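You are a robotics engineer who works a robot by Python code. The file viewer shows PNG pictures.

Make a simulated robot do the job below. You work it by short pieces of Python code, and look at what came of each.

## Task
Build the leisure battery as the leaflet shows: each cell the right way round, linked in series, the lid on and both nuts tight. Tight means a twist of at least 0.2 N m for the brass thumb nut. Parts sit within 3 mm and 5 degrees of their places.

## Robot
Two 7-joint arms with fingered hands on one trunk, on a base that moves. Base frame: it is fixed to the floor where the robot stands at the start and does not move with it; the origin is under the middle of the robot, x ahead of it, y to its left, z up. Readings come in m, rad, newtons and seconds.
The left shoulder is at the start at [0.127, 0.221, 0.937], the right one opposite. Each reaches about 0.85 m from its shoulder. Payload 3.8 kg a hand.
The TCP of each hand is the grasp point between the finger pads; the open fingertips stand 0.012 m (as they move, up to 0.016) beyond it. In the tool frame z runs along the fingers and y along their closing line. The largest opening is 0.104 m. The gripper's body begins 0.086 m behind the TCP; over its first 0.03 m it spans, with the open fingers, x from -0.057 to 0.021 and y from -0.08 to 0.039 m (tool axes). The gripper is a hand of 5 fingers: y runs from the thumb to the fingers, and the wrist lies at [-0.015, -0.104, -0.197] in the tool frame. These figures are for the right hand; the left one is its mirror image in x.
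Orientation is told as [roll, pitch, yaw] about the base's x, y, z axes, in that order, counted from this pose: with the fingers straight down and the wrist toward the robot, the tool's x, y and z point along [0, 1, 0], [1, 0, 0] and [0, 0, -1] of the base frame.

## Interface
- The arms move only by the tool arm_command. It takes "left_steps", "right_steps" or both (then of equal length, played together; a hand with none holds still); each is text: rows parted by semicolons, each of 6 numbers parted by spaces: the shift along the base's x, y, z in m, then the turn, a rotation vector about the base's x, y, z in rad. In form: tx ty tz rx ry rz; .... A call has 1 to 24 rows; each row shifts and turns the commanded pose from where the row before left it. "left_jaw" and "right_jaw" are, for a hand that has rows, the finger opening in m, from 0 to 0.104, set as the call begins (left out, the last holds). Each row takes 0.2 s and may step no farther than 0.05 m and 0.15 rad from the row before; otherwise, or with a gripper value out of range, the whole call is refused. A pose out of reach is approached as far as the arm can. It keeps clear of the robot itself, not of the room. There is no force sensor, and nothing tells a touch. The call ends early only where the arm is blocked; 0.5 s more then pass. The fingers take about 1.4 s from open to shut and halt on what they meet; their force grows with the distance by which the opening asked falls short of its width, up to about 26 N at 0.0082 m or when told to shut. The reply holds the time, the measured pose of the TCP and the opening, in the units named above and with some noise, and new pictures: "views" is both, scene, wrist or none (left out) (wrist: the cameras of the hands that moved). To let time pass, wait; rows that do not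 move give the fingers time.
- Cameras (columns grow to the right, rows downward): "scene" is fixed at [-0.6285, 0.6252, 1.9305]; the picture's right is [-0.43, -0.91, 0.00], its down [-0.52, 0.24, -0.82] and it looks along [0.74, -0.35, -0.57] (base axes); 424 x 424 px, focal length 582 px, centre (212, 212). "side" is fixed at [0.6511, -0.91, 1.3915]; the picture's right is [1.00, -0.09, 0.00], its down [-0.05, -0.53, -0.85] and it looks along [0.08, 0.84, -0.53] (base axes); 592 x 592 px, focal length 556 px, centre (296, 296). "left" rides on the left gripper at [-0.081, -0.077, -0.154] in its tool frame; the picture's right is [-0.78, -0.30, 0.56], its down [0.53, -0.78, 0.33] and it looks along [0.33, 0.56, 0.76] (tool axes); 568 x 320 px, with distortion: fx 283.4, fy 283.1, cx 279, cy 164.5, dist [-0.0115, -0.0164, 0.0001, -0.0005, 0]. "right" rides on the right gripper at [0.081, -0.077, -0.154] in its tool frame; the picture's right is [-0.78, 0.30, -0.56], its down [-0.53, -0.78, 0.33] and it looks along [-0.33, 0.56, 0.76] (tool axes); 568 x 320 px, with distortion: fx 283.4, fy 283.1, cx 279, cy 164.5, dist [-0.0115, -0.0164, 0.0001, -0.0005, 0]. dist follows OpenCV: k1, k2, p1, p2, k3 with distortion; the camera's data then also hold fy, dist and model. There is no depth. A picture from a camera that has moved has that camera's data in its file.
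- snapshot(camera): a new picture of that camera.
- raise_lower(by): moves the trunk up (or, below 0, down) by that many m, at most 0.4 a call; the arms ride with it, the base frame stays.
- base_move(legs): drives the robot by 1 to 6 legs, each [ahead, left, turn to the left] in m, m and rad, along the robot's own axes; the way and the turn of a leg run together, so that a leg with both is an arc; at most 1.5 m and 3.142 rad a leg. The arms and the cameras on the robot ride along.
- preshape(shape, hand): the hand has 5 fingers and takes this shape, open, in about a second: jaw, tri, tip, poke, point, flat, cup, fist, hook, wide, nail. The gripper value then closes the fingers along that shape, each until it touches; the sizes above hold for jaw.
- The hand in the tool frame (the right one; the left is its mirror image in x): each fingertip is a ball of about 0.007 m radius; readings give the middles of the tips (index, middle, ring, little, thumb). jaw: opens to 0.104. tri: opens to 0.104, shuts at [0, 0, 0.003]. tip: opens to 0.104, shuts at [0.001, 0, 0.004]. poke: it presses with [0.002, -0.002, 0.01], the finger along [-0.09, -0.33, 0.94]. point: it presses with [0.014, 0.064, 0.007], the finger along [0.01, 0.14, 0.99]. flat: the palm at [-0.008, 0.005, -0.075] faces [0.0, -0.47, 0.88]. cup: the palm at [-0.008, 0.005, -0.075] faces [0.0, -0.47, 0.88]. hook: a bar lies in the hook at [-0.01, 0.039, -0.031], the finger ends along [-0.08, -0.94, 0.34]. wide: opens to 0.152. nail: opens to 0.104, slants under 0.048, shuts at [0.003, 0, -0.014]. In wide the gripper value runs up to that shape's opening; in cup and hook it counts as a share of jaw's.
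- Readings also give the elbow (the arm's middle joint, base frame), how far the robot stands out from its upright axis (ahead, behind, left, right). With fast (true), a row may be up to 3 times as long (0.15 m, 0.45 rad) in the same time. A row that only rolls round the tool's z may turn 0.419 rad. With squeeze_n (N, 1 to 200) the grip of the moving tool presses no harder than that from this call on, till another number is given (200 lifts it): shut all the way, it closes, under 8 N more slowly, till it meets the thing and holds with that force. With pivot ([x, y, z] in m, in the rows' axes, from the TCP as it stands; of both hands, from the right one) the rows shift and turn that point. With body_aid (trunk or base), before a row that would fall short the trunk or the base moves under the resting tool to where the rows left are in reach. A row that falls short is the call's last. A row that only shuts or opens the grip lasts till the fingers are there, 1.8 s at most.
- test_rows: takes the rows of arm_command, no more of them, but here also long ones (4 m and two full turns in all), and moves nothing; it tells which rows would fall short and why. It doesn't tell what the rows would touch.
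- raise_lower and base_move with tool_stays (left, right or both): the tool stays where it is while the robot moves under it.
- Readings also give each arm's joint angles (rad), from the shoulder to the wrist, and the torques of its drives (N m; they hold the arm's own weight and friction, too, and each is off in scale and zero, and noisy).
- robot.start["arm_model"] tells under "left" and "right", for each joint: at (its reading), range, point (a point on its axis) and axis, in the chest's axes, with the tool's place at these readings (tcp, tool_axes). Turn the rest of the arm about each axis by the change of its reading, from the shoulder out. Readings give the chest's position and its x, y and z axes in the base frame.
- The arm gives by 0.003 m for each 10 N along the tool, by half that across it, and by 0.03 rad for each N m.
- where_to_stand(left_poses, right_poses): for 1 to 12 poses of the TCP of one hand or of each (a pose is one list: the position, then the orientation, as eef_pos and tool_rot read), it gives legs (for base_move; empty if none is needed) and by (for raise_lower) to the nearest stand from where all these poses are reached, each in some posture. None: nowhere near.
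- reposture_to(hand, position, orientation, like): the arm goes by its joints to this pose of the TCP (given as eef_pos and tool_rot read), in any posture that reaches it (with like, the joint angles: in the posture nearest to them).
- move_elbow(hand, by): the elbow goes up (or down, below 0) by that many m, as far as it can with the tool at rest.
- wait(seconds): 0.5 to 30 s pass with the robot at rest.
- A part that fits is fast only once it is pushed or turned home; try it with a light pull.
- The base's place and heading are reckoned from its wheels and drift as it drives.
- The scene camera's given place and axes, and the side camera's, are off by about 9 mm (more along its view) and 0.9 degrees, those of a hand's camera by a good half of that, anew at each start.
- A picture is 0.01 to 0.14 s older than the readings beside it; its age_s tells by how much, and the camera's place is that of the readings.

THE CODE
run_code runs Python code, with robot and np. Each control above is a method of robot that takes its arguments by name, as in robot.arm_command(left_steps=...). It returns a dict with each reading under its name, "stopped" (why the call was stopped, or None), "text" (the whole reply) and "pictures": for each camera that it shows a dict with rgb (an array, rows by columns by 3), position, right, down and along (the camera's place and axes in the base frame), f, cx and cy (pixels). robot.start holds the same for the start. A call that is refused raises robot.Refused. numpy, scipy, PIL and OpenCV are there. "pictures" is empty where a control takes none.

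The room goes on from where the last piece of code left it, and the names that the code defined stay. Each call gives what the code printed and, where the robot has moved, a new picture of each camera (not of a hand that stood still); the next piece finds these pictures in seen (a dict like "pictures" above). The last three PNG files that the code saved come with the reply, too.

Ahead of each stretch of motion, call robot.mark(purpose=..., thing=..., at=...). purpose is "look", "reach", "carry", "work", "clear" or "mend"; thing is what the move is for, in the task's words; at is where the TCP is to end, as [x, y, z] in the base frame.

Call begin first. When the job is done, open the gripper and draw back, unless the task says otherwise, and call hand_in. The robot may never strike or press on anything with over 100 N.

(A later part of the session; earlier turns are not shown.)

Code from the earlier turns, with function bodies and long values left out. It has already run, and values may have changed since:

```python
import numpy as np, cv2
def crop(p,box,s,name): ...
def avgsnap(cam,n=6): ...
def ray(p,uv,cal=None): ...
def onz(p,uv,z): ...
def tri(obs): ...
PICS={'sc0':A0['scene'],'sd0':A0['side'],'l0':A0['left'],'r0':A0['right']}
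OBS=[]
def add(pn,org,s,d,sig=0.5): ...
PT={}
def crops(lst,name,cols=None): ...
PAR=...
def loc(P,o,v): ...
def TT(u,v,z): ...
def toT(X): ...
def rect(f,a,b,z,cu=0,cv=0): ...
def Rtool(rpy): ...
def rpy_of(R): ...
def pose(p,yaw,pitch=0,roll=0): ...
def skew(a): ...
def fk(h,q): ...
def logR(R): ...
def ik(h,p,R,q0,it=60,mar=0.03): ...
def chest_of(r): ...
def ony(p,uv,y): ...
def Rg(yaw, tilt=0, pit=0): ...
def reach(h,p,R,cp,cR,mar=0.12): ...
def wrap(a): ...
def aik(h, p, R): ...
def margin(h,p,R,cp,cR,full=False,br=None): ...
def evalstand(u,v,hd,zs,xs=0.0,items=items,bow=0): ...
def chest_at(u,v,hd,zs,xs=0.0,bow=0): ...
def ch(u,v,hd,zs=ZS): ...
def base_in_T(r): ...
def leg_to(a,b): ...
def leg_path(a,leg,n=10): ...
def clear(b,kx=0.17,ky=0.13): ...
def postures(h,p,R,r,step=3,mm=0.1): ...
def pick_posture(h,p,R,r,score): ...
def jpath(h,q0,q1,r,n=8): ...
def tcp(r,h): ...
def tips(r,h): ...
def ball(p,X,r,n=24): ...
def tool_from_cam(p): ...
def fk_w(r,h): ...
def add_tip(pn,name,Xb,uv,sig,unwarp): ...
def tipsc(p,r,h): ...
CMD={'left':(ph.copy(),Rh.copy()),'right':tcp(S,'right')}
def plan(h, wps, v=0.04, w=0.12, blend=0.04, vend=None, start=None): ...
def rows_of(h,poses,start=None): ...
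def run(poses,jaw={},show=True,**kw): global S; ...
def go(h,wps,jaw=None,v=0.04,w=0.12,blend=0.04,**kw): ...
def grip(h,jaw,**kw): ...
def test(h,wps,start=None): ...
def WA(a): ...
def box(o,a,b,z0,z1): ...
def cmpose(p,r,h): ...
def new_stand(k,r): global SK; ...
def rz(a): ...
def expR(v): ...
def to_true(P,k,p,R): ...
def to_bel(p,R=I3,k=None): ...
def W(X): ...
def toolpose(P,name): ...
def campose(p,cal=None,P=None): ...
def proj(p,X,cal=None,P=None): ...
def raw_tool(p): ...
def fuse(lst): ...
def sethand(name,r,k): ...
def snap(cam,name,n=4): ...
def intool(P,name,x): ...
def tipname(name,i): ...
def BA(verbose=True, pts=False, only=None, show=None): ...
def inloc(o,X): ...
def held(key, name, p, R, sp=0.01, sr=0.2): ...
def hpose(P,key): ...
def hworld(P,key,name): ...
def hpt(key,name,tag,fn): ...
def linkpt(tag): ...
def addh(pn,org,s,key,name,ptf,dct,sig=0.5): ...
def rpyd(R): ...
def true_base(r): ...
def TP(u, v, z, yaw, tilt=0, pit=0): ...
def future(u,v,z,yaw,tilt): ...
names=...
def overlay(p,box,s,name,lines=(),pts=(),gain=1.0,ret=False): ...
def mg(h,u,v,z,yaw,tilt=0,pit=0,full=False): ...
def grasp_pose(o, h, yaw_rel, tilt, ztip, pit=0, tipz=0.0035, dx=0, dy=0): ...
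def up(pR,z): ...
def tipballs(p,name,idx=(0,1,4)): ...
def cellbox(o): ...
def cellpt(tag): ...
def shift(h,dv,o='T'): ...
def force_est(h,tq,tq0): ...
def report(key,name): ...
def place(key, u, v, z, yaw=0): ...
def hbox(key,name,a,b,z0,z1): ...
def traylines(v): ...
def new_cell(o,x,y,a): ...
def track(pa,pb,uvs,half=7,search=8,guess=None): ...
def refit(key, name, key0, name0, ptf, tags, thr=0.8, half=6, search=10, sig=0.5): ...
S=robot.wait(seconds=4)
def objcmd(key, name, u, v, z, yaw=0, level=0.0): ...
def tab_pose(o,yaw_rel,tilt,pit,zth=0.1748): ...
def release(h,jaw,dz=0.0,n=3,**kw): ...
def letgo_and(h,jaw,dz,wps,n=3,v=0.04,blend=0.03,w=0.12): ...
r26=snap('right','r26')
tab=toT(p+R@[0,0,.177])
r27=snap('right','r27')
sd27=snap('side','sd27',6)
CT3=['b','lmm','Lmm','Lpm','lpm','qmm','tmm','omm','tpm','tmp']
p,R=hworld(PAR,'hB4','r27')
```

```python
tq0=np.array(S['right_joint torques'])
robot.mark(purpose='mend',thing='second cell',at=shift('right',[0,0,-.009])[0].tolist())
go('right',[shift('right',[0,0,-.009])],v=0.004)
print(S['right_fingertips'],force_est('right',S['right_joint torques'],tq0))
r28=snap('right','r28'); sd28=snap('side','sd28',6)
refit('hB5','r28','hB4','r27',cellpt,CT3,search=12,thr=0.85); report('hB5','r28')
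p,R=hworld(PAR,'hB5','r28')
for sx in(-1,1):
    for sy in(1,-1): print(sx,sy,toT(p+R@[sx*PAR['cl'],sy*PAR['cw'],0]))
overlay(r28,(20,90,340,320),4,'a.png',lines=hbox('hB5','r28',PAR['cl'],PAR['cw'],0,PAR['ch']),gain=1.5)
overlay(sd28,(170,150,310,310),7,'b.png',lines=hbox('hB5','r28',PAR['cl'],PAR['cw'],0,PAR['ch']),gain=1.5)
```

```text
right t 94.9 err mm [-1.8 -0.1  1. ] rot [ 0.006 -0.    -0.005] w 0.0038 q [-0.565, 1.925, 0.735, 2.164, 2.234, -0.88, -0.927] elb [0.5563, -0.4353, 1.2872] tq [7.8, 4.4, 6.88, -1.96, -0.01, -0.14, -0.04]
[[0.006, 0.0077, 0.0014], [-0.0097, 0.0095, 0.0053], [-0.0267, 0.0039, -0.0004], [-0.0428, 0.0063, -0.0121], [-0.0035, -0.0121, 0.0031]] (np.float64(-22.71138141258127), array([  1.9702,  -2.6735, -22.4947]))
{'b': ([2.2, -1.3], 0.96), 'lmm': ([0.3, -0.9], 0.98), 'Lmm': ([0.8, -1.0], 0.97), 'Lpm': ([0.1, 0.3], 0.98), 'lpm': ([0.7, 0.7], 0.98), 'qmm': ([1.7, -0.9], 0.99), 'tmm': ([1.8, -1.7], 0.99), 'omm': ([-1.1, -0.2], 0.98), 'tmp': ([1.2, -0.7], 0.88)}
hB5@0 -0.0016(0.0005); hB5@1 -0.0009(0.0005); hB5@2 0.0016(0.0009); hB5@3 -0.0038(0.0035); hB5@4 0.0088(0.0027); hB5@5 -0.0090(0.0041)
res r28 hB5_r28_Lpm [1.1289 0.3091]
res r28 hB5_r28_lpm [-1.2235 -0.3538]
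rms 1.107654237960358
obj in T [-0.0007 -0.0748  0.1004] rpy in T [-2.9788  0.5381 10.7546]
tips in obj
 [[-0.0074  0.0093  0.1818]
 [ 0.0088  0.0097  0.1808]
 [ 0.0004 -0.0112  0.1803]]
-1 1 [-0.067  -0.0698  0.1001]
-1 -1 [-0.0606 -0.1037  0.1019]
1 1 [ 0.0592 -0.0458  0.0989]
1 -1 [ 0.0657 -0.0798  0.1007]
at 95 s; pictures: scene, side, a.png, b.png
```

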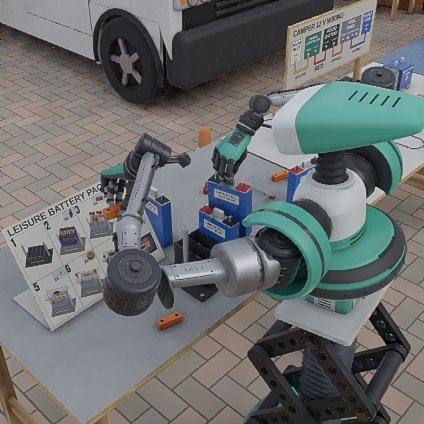

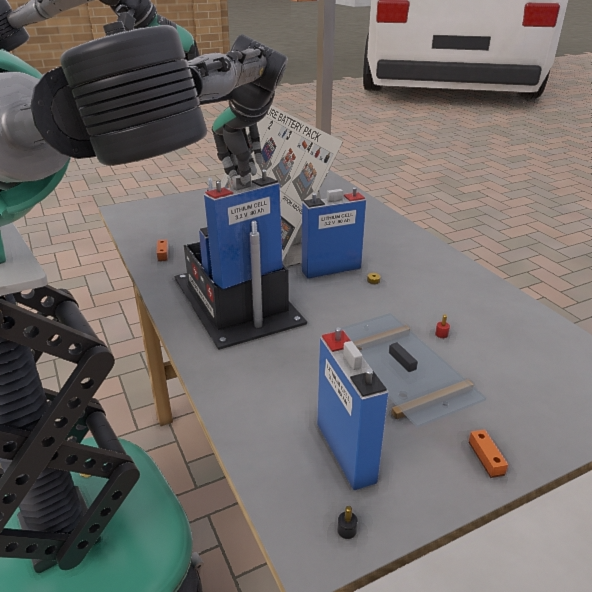

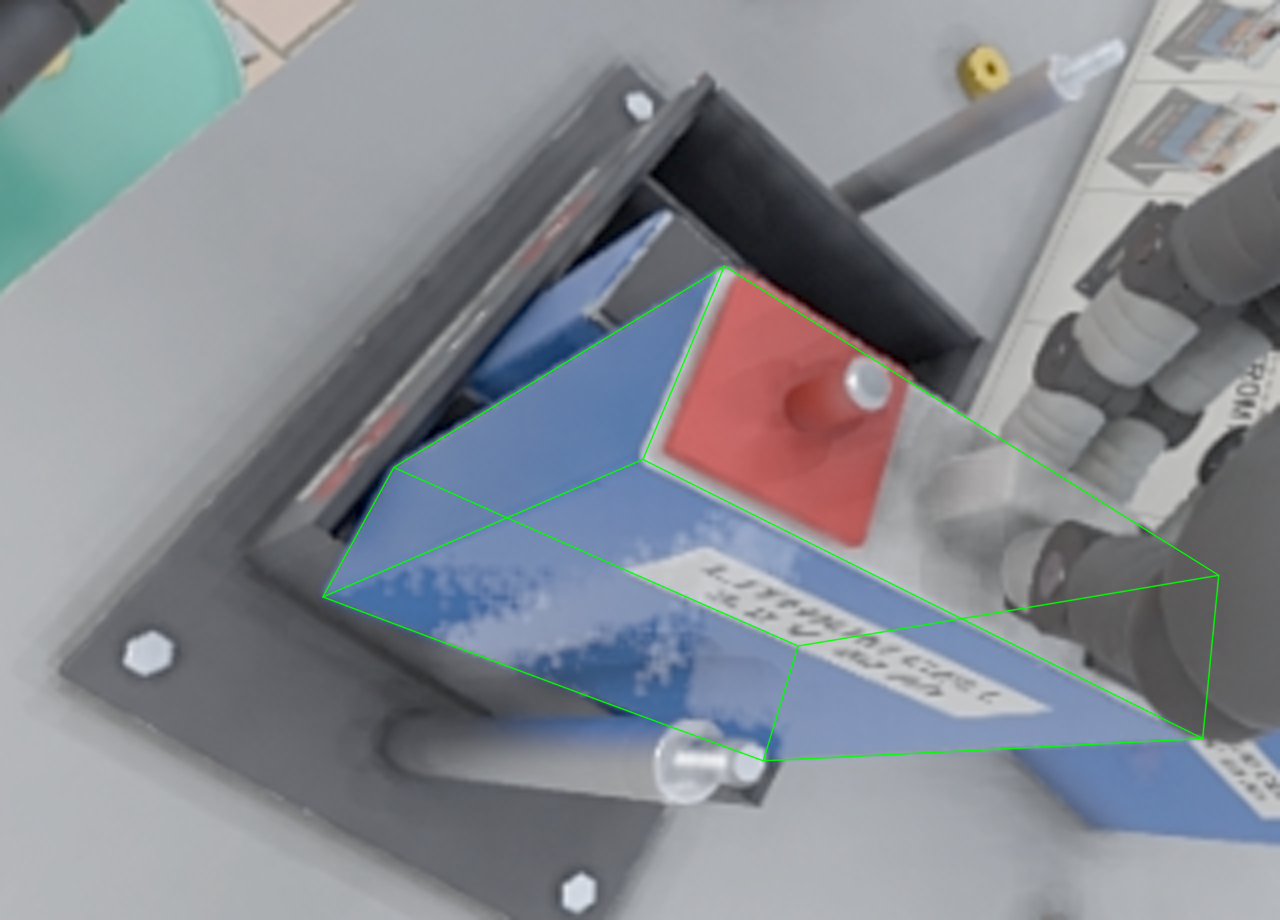

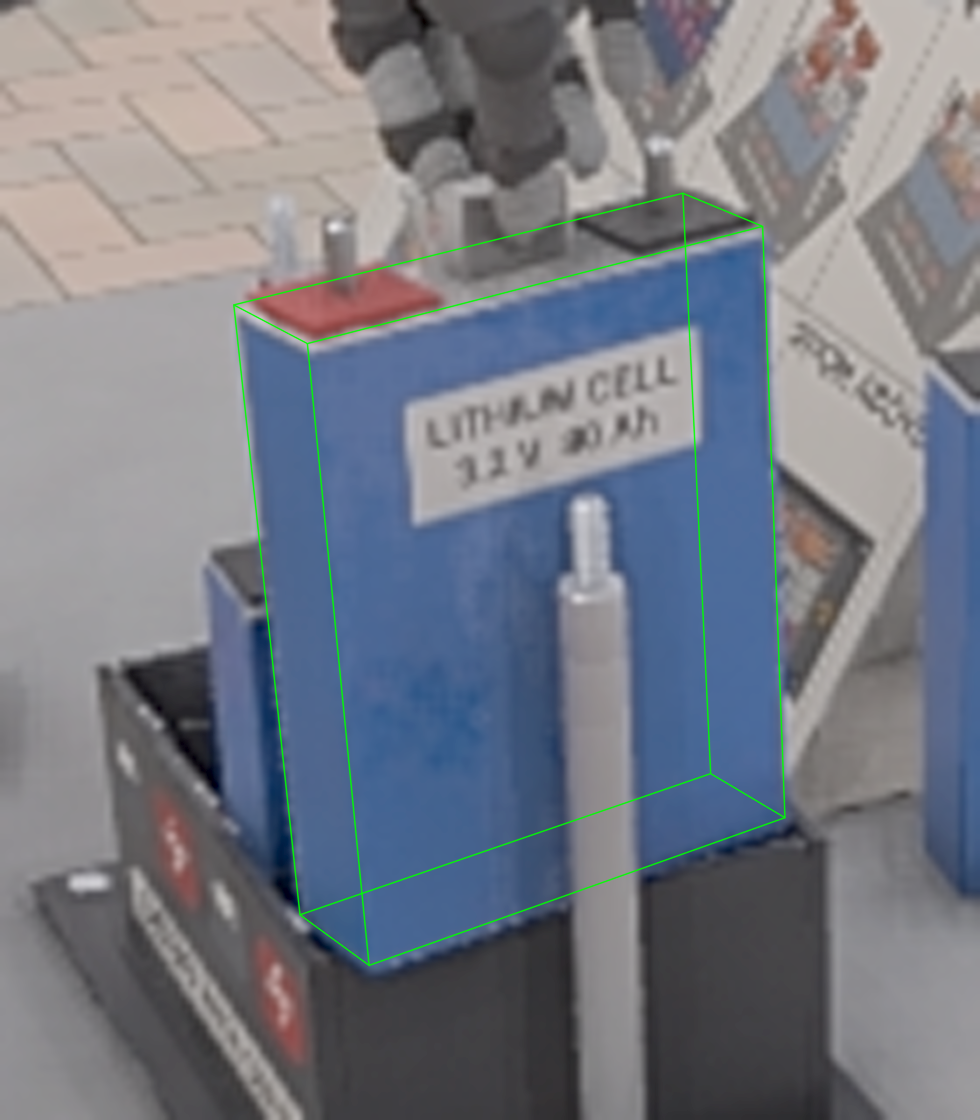

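```python
add('r28',(20,90),4,dict(bFR=(148,653),bBR=(579,892),bFL=(639,106),sR=(690,762),pR=(746,763),sL=(1066,79)),0.5)
addh('sd28',(170,150),7,'hB5','r28',cellpt,dict(b=(339,223),r=(659,146),Lmm=(403,403),lmm=(413,526),Lpm=(699,325),lpm=(702,443),omm=(372,976)),0.5)
BA(only=['r28','sd28'],show=['hB5@']); report('hB5','r28')
p,R=hworld(PAR,'hB5','r28'); t,Rt=toolpose(PAR,'r28')
Rn=R@Rg(93,-5,-2); pn=p+R@np.array([0,0,0.1735])-Rn@np.array([-0.002,-0.001,0.0032])
G=to_bel(pn,Rn); cur=to_bel(t,Rt); print(G[0]-cur[0],np.degrees(logR(G[1]@cur[1].T)),CMD['right'][0]-cur[0])
c=CMD['right']
run({'right':[c,c]+plan('right',[G],v=0.003,w=0.04)},{'right':0.019}); print(S['right_fingertips'])
r29=snap('right','r29')
refit('hB6','r29','hB5','r28',cellpt,CT3,search=22,thr=0.8); report('hB6','r29')
overlay(r29,(20,90,340,320),4,'a.png',lines=hbox('hB6','r29',PAR['cl'],PAR['cw'],0,PAR['ch']),gain=1.5)
```

```text
hB5@0 -0.0015(0.0004); hB5@1 -0.0010(0.0005); hB5@2 0.0011(0.0005); hB5@3 -0.0054(0.0032); hB5@4 0.0096(0.0024); hB5@5 -0.0103(0.0037)
res r28 hB5_r28_lpm [-1.4491 -0.2811]
rms 0.8369064103730168
obj in T [-0.0002 -0.0762  0.0996] rpy in T [-3.0846  0.5758 10.6638]
tips in obj
 [[-0.0077  0.0091  0.1823]
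 [ 0.0085  0.0095  0.1813]
 [ 0.0001 -0.0114  0.1808]]
[ 0.0005 -0.0002 -0.0076] [-4.605   3.4742  8.3738] [ 0.0014  0.0012 -0.0009]
right t 98.1 err mm [-2.6  0.1 -1.7] rot [ 0.007  0.009 -0.005] w 0.019 q [-0.67, 2.028, 0.789, 2.044, 2.388, -0.993, -1.11] elb [0.5761, -0.4058, 1.2997] tq [5.82, 3.55, 4.05, -1.06, -0.81, -1.28, -0.13]
[[0.0059, 0.0176, 0.0038], [-0.0115, 0.0176, 0.0035], [-0.0265, 0.0128, -0.0001], [-0.0422, 0.0153, -0.0112], [-0.0005, -0.0123, 0.0023]]
{'b': ([15.3, -18.1], 0.68), 'lmm': ([15.5, -12.8], 0.9), 'Lmm': ([15.0, -15.2], 0.9), 'Lpm': ([13.4, 0.7], 0.85), 'lpm': ([13.7, 2.1], 0.95), 'qmm': ([13.3, -15.3], 0.94), 'tmm': ([17.3, -22.0], 0.92), 'omm': ([22.0, -6.0], 0.97), 'tmp': ([19.7, -14.2], 0.89)}
hB6@0 0.0131(0.0011); hB6@1 0.0041(0.0009); hB6@2 0.0103(0.0010); hB6@3 -0.0129(0.0044); hB6@4 -0.0586(0.0061); hB6@5 -0.1045(0.0107)
res r29 hB6_r29_Lpm [ 1.7249 -2.993 ]
res r29 hB6_r29_lpm [-1.2255 -3.5646]
res r29 hB6_r29_tmm [0.0184 1.8945]
res r29 hB6_r29_omm [-2.1676 -0.1989]
rms 3.0136417911326783
obj in T [-0.0044 -0.0751  0.1003] rpy in T [-5.3361  2.3252 13.0832]
tips in obj
 [[-0.0107  0.0112  0.1715]
 [ 0.0065  0.0111  0.1737]
 [-0.0043 -0.0188  0.1712]]
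at 98 s; pictures: scene, right, side, a.png
```

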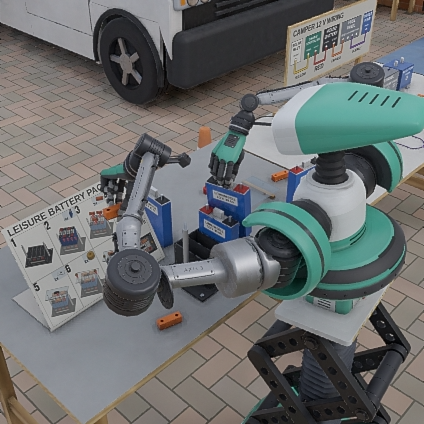

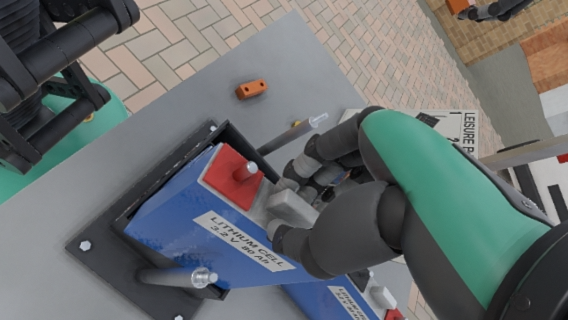

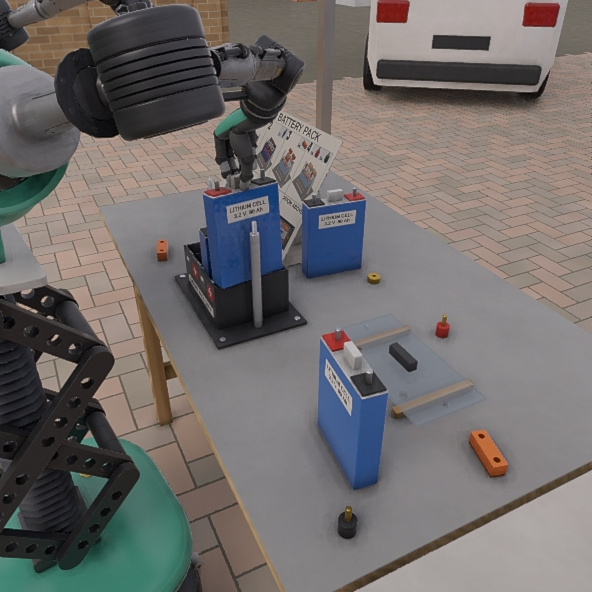

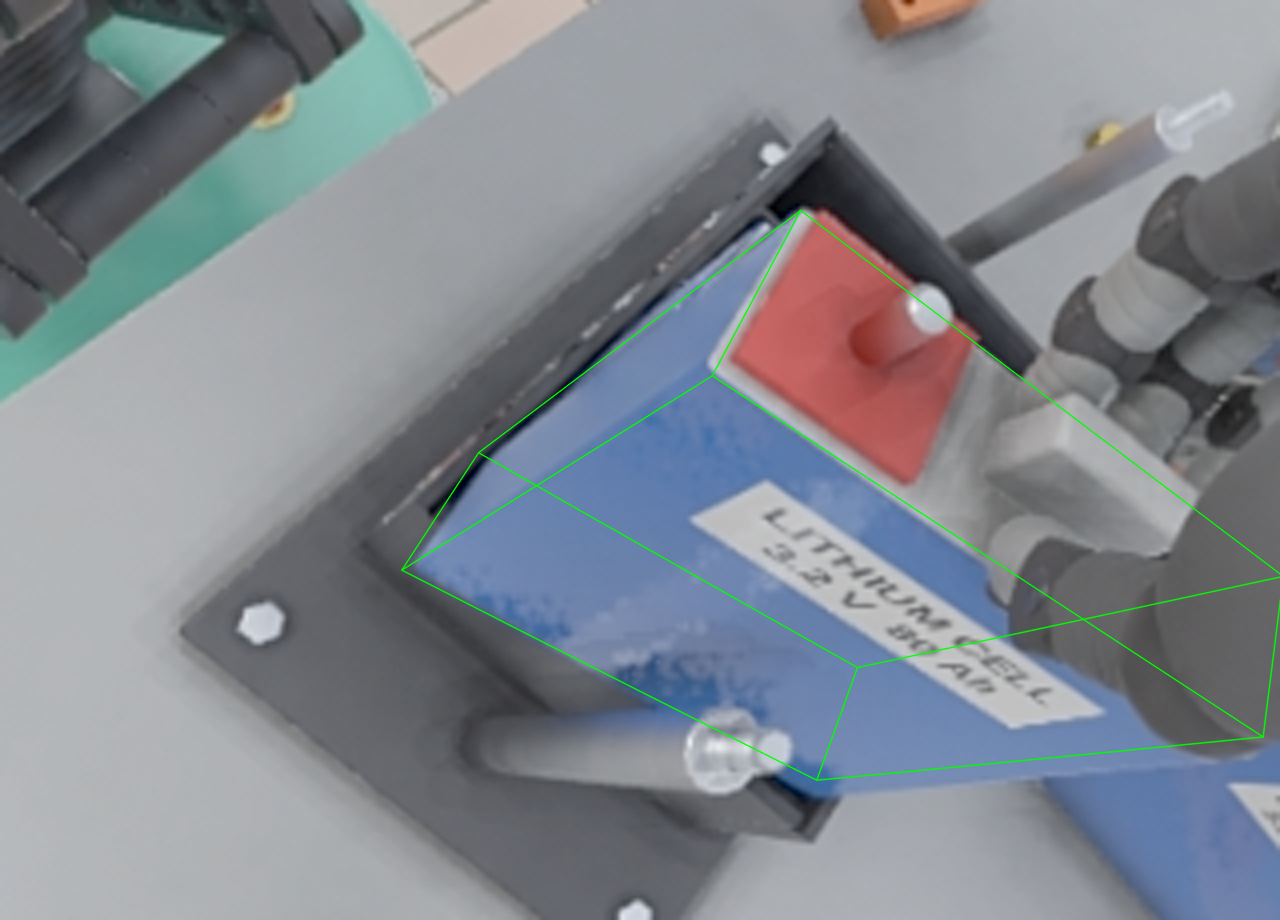

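```python
sd29=snap('side','sd29',6)
OBS[:]=[o for o in OBS if not o[1].startswith('hB6_')]
addh('r29',(20,90),4,'hB6','r29',cellpt,dict(b=(930,308),tmp=(803,207),tmm=(710,362),omm=(410,568),opm=(832,795),lmm=(690,519),Lmm=(766,480),Lpm=(1105,710),lpm=(1014,728),qmm=(912,483),qmp=(980,338)),0.5)
add('r29',(20,90),4,dict(bFR=(261,623),bFL=(772,153),sR=(723,750),pR=(773,750),sL=(1175,130)),0.5)
BA(only=['r29'],show=['hB6@']); report('hB6','r29')
p,R=hworld(PAR,'hB6','r29')
for sx in(-1,1):
    for sy in(1,-1): print(sx,sy,toT(p+R@[sx*PAR['cl'],sy*PAR['cw'],0]))
t,Rt=toolpose(PAR,'r29'); print((t+PICS['r29']['tips']@Rt.T-p)@R)
crop(r29,(220,140,340,270),8,'a.png'); overlay(sd29,(170,150,310,310),7,'b.png',lines=hbox('hB6','r29',PAR['cl'],PAR['cw'],0,PAR['ch']),gain=1.5)
```

```text
hB6@0 0.0157(0.0006); hB6@1 0.0029(0.0004); hB6@2 0.0110(0.0007); hB6@3 -0.0104(0.0031); hB6@4 -0.0777(0.0030); hB6@5 -0.1486(0.0038)
res r29 hB6_r29_opm [-2.9323  0.2016]
res r29 hB6_r29_Lpm [1.5854 0.4955]
res r29 hB6_r29_qmm [ 1.0812 -0.5161]
rms 1.4625318406839423
obj in T [-0.0008 -0.0763  0.1004] rpy in T [-5.2807  0.9729 10.6307]
tips in obj
 [[-0.0108  0.012   0.1711]
 [ 0.0065  0.0127  0.1731]
 [-0.003  -0.0176  0.1708]]
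-1 1 [-0.0671 -0.0712  0.0999]
-1 -1 [-0.0607 -0.1051  0.1031]
1 1 [ 0.0592 -0.0475  0.0977]
1 -1 [ 0.0656 -0.0814  0.1009]
[[-0.0108  0.012   0.1711]
 [ 0.0065  0.0127  0.1731]
 [ 0.0213  0.0083  0.1777]
 [ 0.0358  0.0105  0.1904]
 [-0.003  -0.0176  0.1708]]
at 98 s; pictures: a.png, b.png
```

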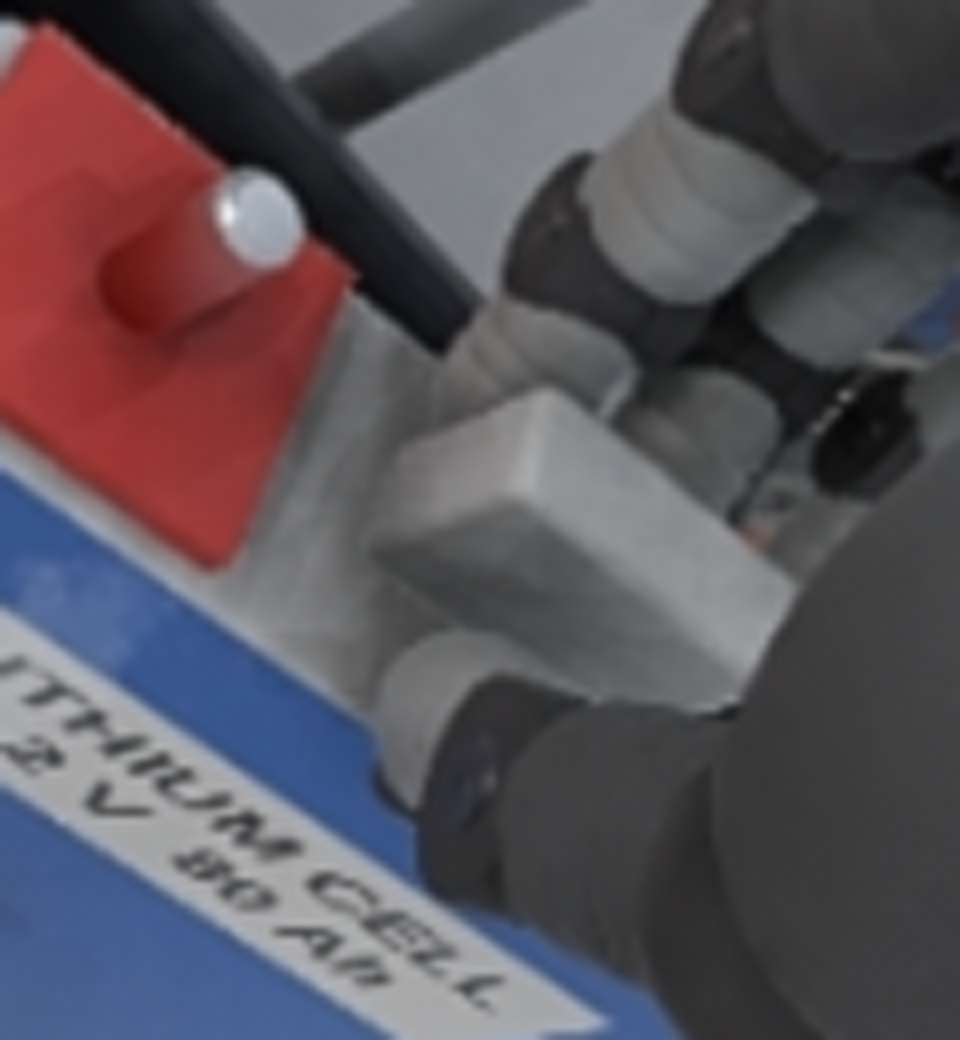

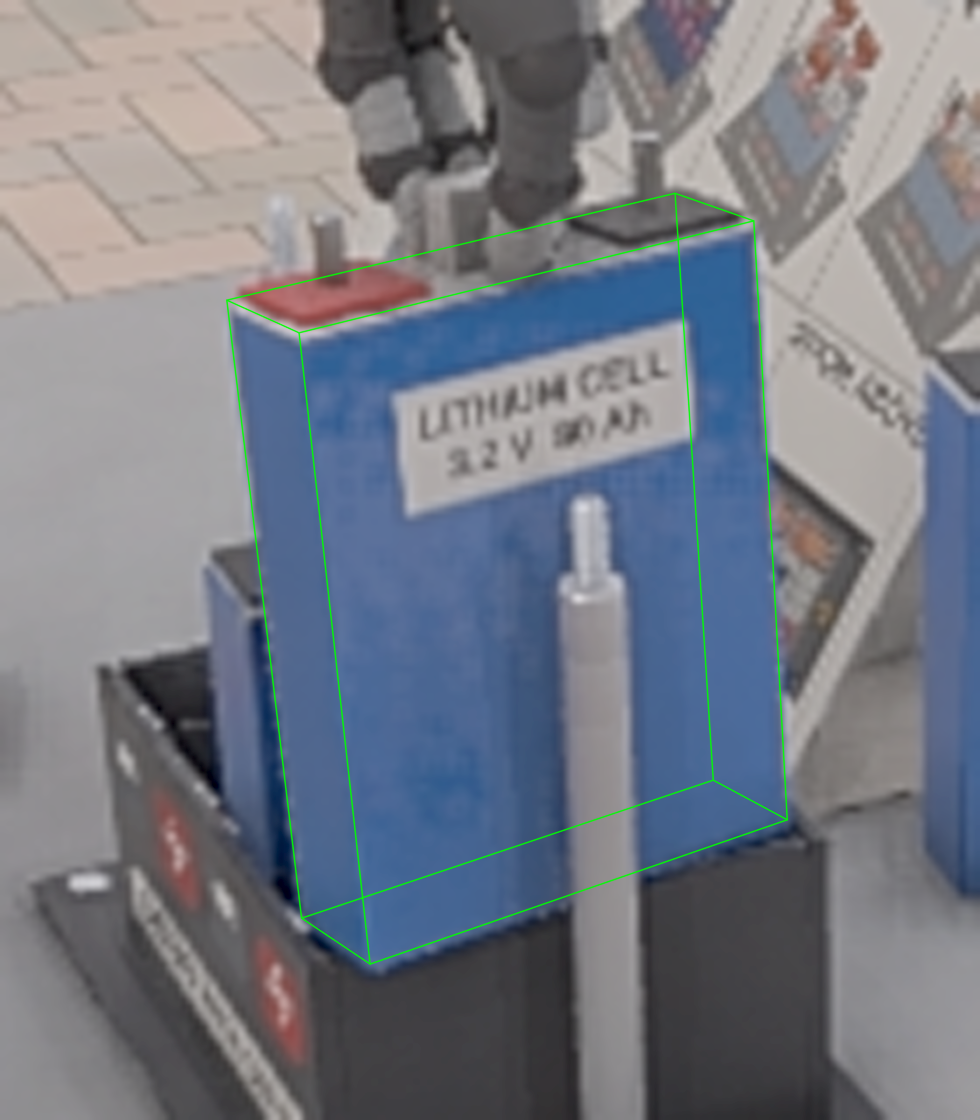

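```python
c=CMD['right']
run({'right':[up(c,.0015),up(c,.003),up(c,.0035)]+[up(c,.0035)]*8},{'right':0.0}); print(S['right_fingertips'])
r30=snap('right','r30')
refit('hB7','r30','hB6','r29',cellpt,['b','lmm','Lmm','Lpm','lpm','qmm','tmm','omm','tmp'],search=16,thr=0.85); report('hB7','r30')
overlay(r30,(20,90,340,320),4,'a.png',lines=hbox('hB7','r30',PAR['cl'],PAR['cw'],0,PAR['ch']),gain=1.5)
```

```text
right t 100.4 err mm [-0.8 -1.3 -4.5] rot [-0.     0.003 -0.003] w 0.0172 q [-0.667, 2.03, 0.787, 2.046, 2.384, -0.997, -1.107] elb [0.5761, -0.4058, 1.2997] tq [7.38, 3.35, 6.41, -1.5, 0.01, -0.55, -0.09]
[[0.0051, 0.0166, 0.0038], [-0.0113, 0.0146, 0.0034], [-0.0282, 0.0111, -0.0004], [-0.0433, 0.0112, -0.0117], [0.0, -0.0128, 0.0015]]
{'b': ([-0.4, 1.7], 0.98), 'lmm': ([0.2, 0.6], 0.99), 'Lmm': ([-0.2, 1.1], 1.0), 'Lpm': ([0.2, 1.1], 0.96), 'lpm': ([0.3, 0.7], 0.99), 'qmm': ([-0.3, 1.6], 0.99), 'tmm': ([-0.3, 1.5], 0.99), 'omm': ([1.5, -0.8], 1.0), 'tmp': ([0.3, 1.1], 0.99)}
hB7@0 0.0006(0.0005); hB7@1 0.0009(0.0005); hB7@2 -0.0010(0.0008); hB7@3 0.0084(0.0036); hB7@4 0.0001(0.0027); hB7@5 -0.0059(0.0043)
rms 0.9634529885879131
obj in T [-0.0008 -0.0766  0.1002] rpy in T [-5.1827  0.9802 10.4408]
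tips in obj
 [[-0.0107  0.0115  0.172 ]
 [ 0.0057  0.0103  0.1738]
 [-0.0041 -0.0177  0.1726]]
at 100 s; pictures: scene, side, a.png
```

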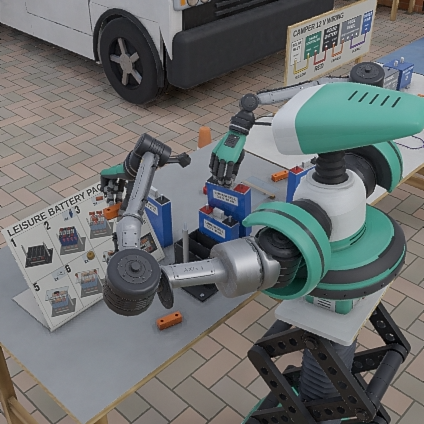

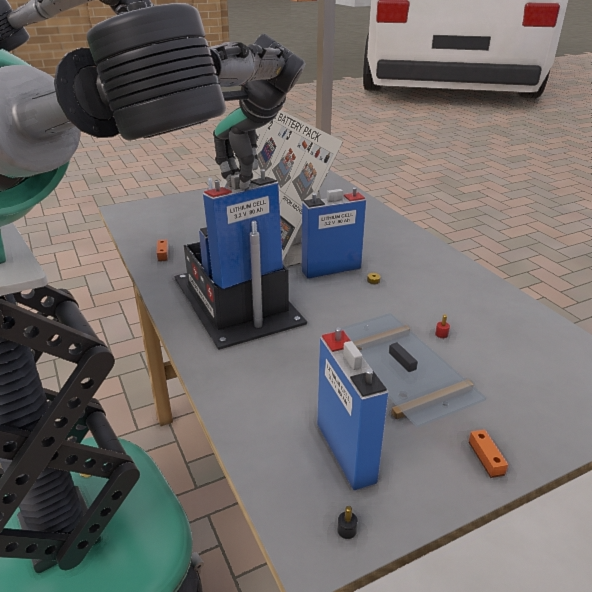

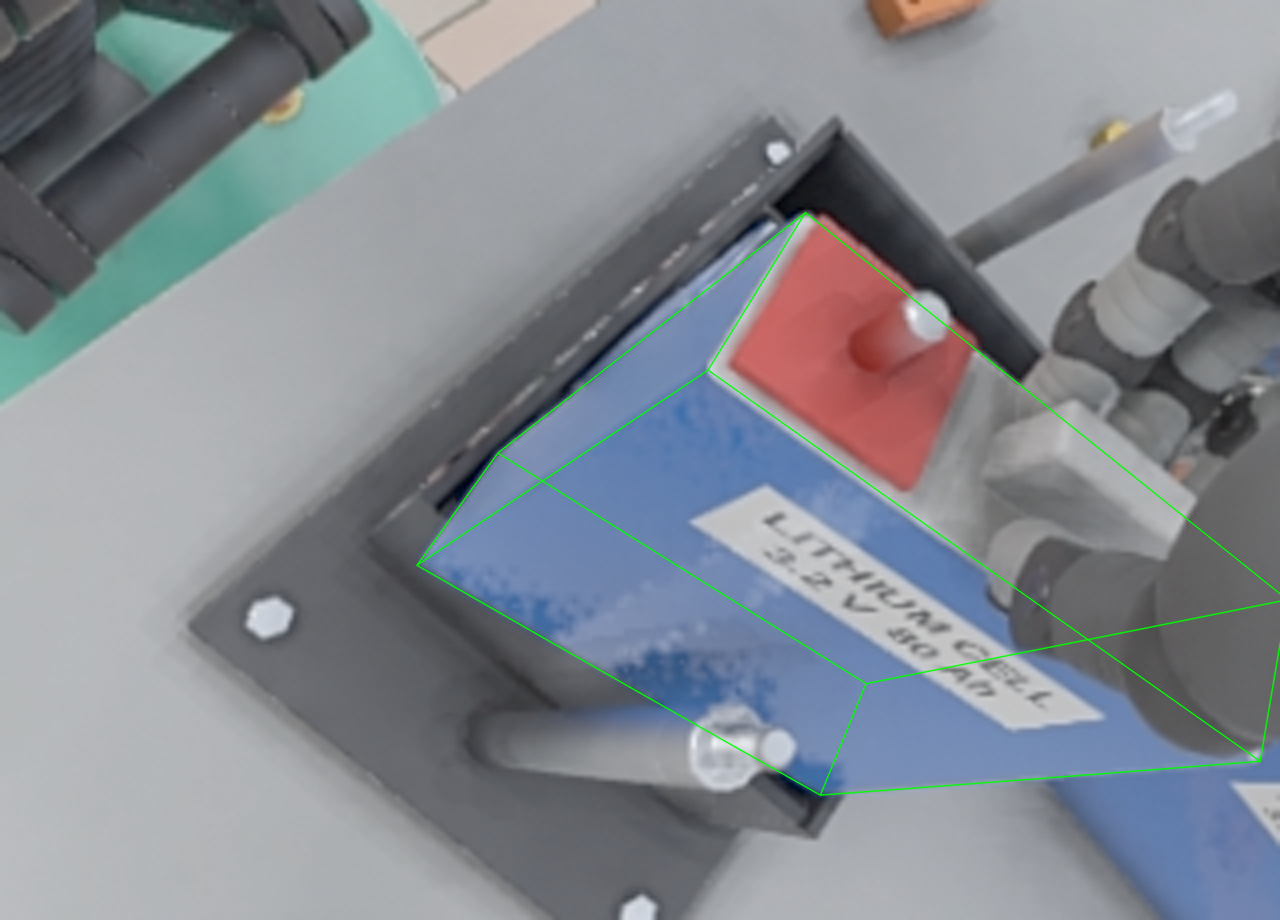

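```python
c=CMD['right']
run({'right':[up(c,.0015),up(c,.003),up(c,.0035)]+[up(c,.0035)]*5}); print(S['right_fingertips'])
r31=snap('right','r31')
refit('hB8','r31','hB6','r29',cellpt,['b','lmm','Lmm','Lpm','lpm','qmm','tmm','omm','tmp'],search=16,thr=0.85); report('hB8','r31')
overlay(r31,(20,90,340,320),4,'a.png',lines=hbox('hB8','r31',PAR['cl'],PAR['cw'],0,PAR['ch']),gain=1.5)
```

```text
right t 102.5 err mm [-1.7 -2.8 -7.3] rot [-0.     0.008  0.   ] w 0.0114 q [-0.661, 2.028, 0.789, 2.044, 2.388, -1.005, -1.105] elb [0.5758, -0.4062, 1.3027] tq [10.1, 2.96, 9.15, -2.41, 0.81, 0.11, 0.03]
[[0.0058, 0.0135, 0.004], [-0.0108, 0.0129, 0.0041], [-0.0278, 0.0074, 0.0004], [-0.0434, 0.0092, -0.0115], [-0.0005, -0.0078, 0.0012]]
{'b': ([-2.8, 4.0], 0.97), 'lmm': ([-0.5, 1.6], 0.99), 'Lmm': ([-1.9, 2.8], 1.0), 'Lpm': ([-1.6, 2.3], 0.87), 'lpm': ([-0.6, 1.5], 0.98), 'qmm': ([-2.6, 3.6], 0.98), 'tmm': ([-2.7, 3.8], 0.99), 'omm': ([3.0, -1.5], 0.99), 'tmp': ([-1.3, 2.9], 0.94)}
hB8@0 0.0017(0.0005); hB8@1 0.0025(0.0005); hB8@2 -0.0023(0.0008); hB8@3 0.0251(0.0037); hB8@4 -0.0064(0.0028); hB8@5 -0.0086(0.0045)
res r31 hB8_r31_Lpm [1.0381 0.7185]
rms 1.1069957229326315
obj in T [-0.001  -0.0763  0.1001] rpy in T [-4.2128  0.8396 10.3789]
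tips in obj
 [[-0.0112  0.0097  0.1728]
 [ 0.0054  0.01    0.1741]
 [-0.0038 -0.0113  0.1749]]
at 103 s; pictures: scene, right, side, a.png
```

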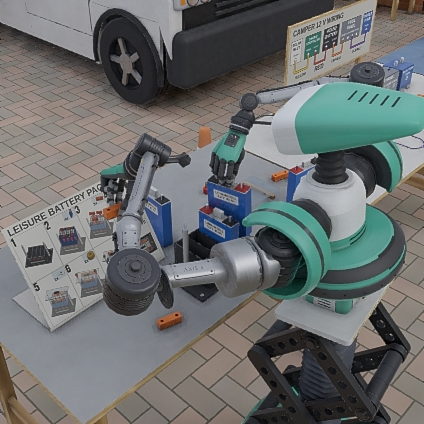

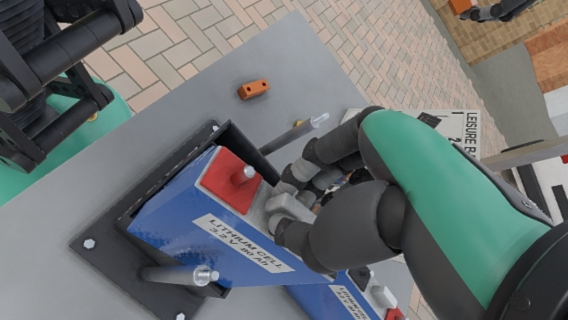

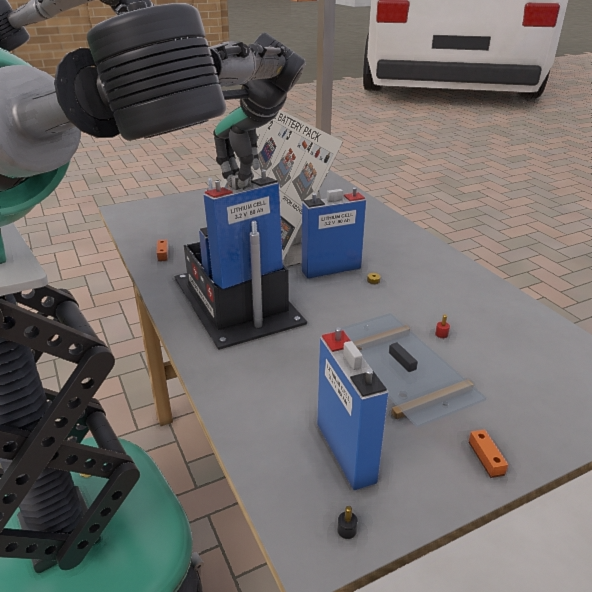

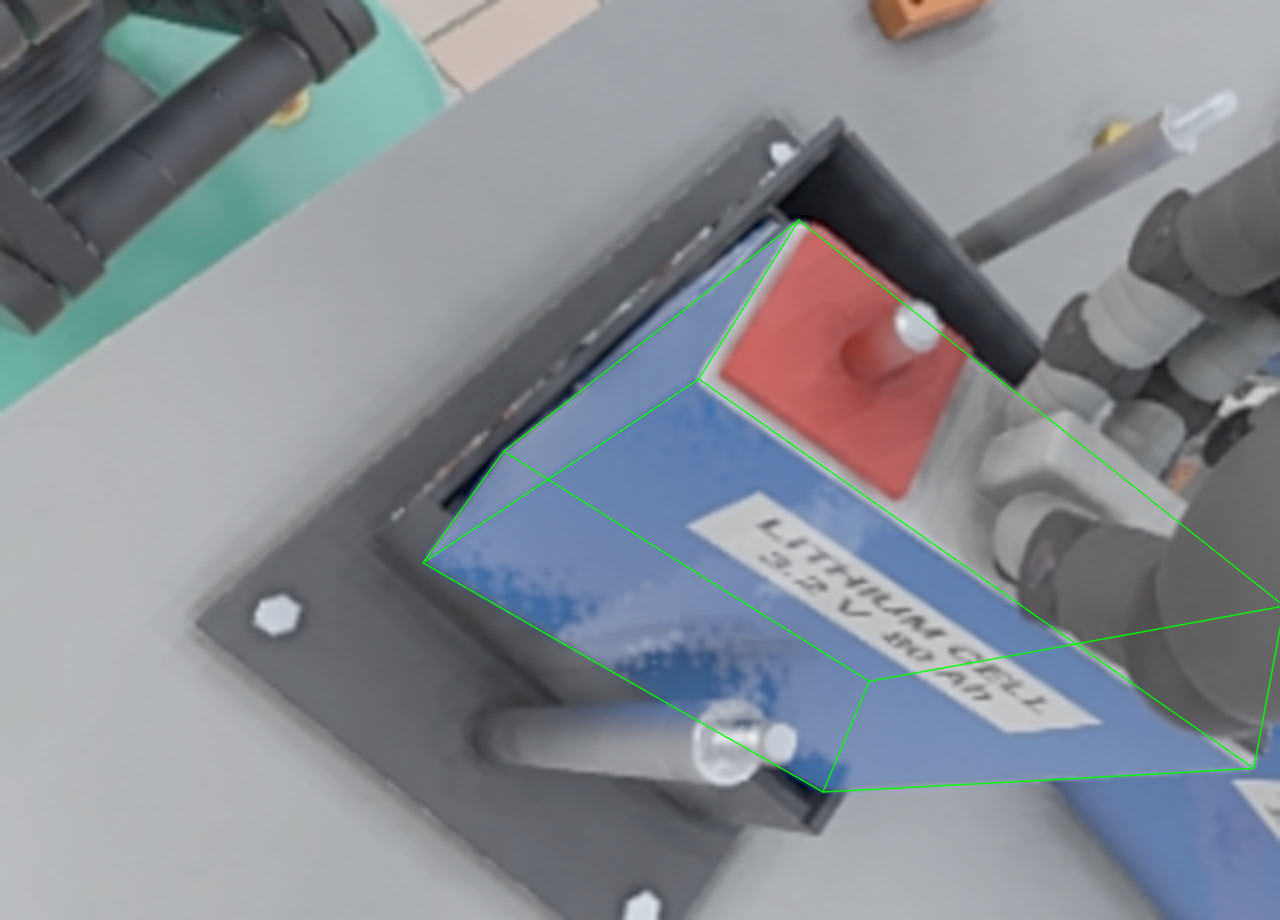

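```python
S=robot.wait(seconds=2); print(S['time'],S['right_width'],S['right_fingertips'],S['right_joint torques'])
```

```text
104.5 0.0087 [[0.0073, 0.0133, 0.004], [-0.0115, 0.0136, 0.0036], [-0.0278, 0.0074, 0.0004], [-0.0428, 0.0086, -0.0121], [0.0006, -0.0069, 0.0014]] [10.11, 3.73, 8.98, -1.97, 0.76, -0.15, -0.02]
at 105 s; pictures: scene, side
```

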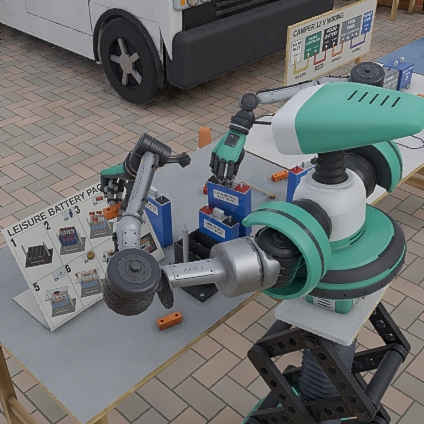

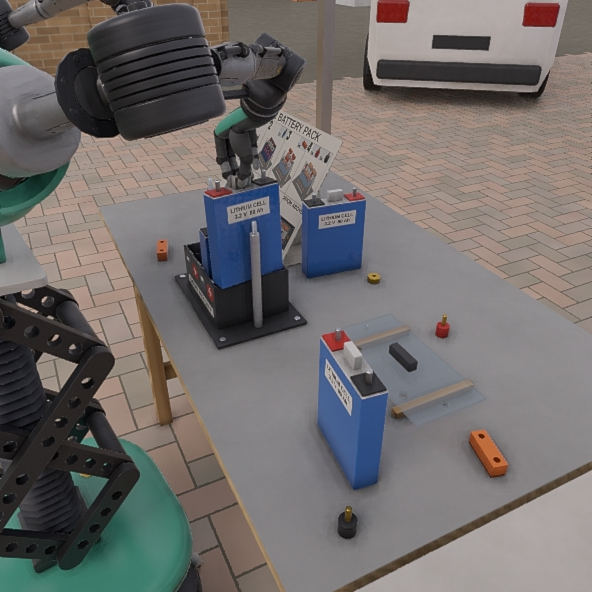

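```python
r32=snap('right','r32')
CT4=['b','lmm','Lmm','Lpm','lpm','qmm','tmm','omm','tmp']
refit('hB9','r32','hB6','r29',cellpt,CT4,search=16,thr=0.85); report('hB9','r32')
c=CMD['right']
tg=objcmd('hB9','r32',0.002,-.0655,.1045+.0055,0,1.0); print(tg[0]-c[0],np.degrees(logR(tg[1]@c[1].T)))
def interp(a,b,s,sz=None):
    p=a[0]+(b[0]-a[0])*s
    if sz is not None: p[2]=a[0][2]+(b[0][2]-a[0][2])*sz
    return p,expR(logR(b[1]@a[1].T)*s)@a[1]
poses=[interp(c,tg,s,sz) for s,sz in[(0,.2),(.02,.45),(.1,.7),(.25,.88),(.45,.97),(.65,1),(.82,1),(.94,1),(1,1)]]
run({'right':poses}); print(S['right_fingertips'])
r33=snap('right','r33'); sd33=snap('side','sd33',6)
refit('hB10','r33','hB2','r25',cellpt,['b','lmm','Lmm','Lpm','lpm','qmm','tmm','omm'],search=24,thr=0.85); report('hB10','r33')
overlay(r33,(20,90,340,320),4,'a.png',lines=hbox('hB10','r33',PAR['cl'],PAR['cw'],0,PAR['ch']),pts=[PT[n] for n in names if n[0] in'bps'],gain=1.5)
overlay(sd33,(170,150,310,310),7,'b.png',lines=hbox('hB10','r33',PAR['cl'],PAR['cw'],0,PAR['ch']),gain=1.5)
```

```text
{'b': ([-2.8, 3.1], 0.98), 'lmm': ([-0.6, 1.3], 1.0), 'Lmm': ([-1.8, 2.3], 1.0), 'Lpm': ([-1.6, 1.8], 0.88), 'lpm': ([-0.7, 1.1], 0.99), 'qmm': ([-2.3, 3.0], 0.99), 'tmm': ([-2.6, 3.2], 0.99), 'omm': ([2.6, -1.3], 0.99), 'tmp': ([-1.0, 2.3], 0.95)}
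hB9@0 0.0014(0.0005); hB9@1 0.0021(0.0005); hB9@2 -0.0021(0.0008); hB9@3 0.0209(0.0037); hB9@4 -0.0058(0.0028); hB9@5 -0.0082(0.0044)
res r32 hB9_r32_Lpm [1.1304 0.6913]
rms 1.0817817506608427
obj in T [-0.0014 -0.0767  0.1   ] rpy in T [-4.4677  0.9365 10.362 ]
tips in obj
 [[-0.0124  0.009   0.1725]
 [ 0.0062  0.0103  0.1746]
 [-0.0048 -0.0109  0.1744]]
[ 0.0033 -0.002   0.0102] [  4.415    1.1836 -10.393 ]
right t 106.6 err mm [ -1.5  -2.5 -13.1] rot [-0.004  0.002 -0.004] w 0.0083 q [-0.588, 1.911, 0.731, 2.126, 2.3, -0.904, -0.934] elb [0.5569, -0.4324, 1.2811] tq [15.77, 3.96, 16.39, -2.95, 2.34, 1.96, 0.1]
[[0.0078, 0.0132, 0.0042], [-0.0115, 0.0136, 0.0036], [-0.0278, 0.0074, 0.0004], [-0.0428, 0.0086, -0.0121], [0.0014, -0.0082, 0.0006]]
{'b': ([10.9, -1.8], 0.92), 'lmm': ([6.7, 2.0], 0.99), 'Lmm': ([9.6, 0.9], 1.0), 'Lpm': ([9.5, -3.5], 0.98), 'lpm': ([6.8, -2.7], 0.99), 'qmm': ([11.3, -1.0], 0.99), 'tmm': ([10.4, 0.8], 0.97), 'omm': ([24.0, -23.1], 0.68)}
hB10@0 0.0006(0.0011); hB10@1 -0.0037(0.0011); hB10@2 0.0045(0.0010); hB10@3 -0.0463(0.0085); hB10@4 0.0172(0.0051); hB10@5 0.0507(0.0051)
rms 0.8240376738487377
obj in T [-0.0076 -0.0676  0.1003] rpy in T [-0.1565  2.9899  0.1562]
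tips in obj
 [[-0.0126  0.0094  0.1748]
 [ 0.0064  0.0107  0.1781]
 [-0.0056 -0.0119  0.178 ]]
at 107 s; pictures: scene, right, side, a.png, b.png
```

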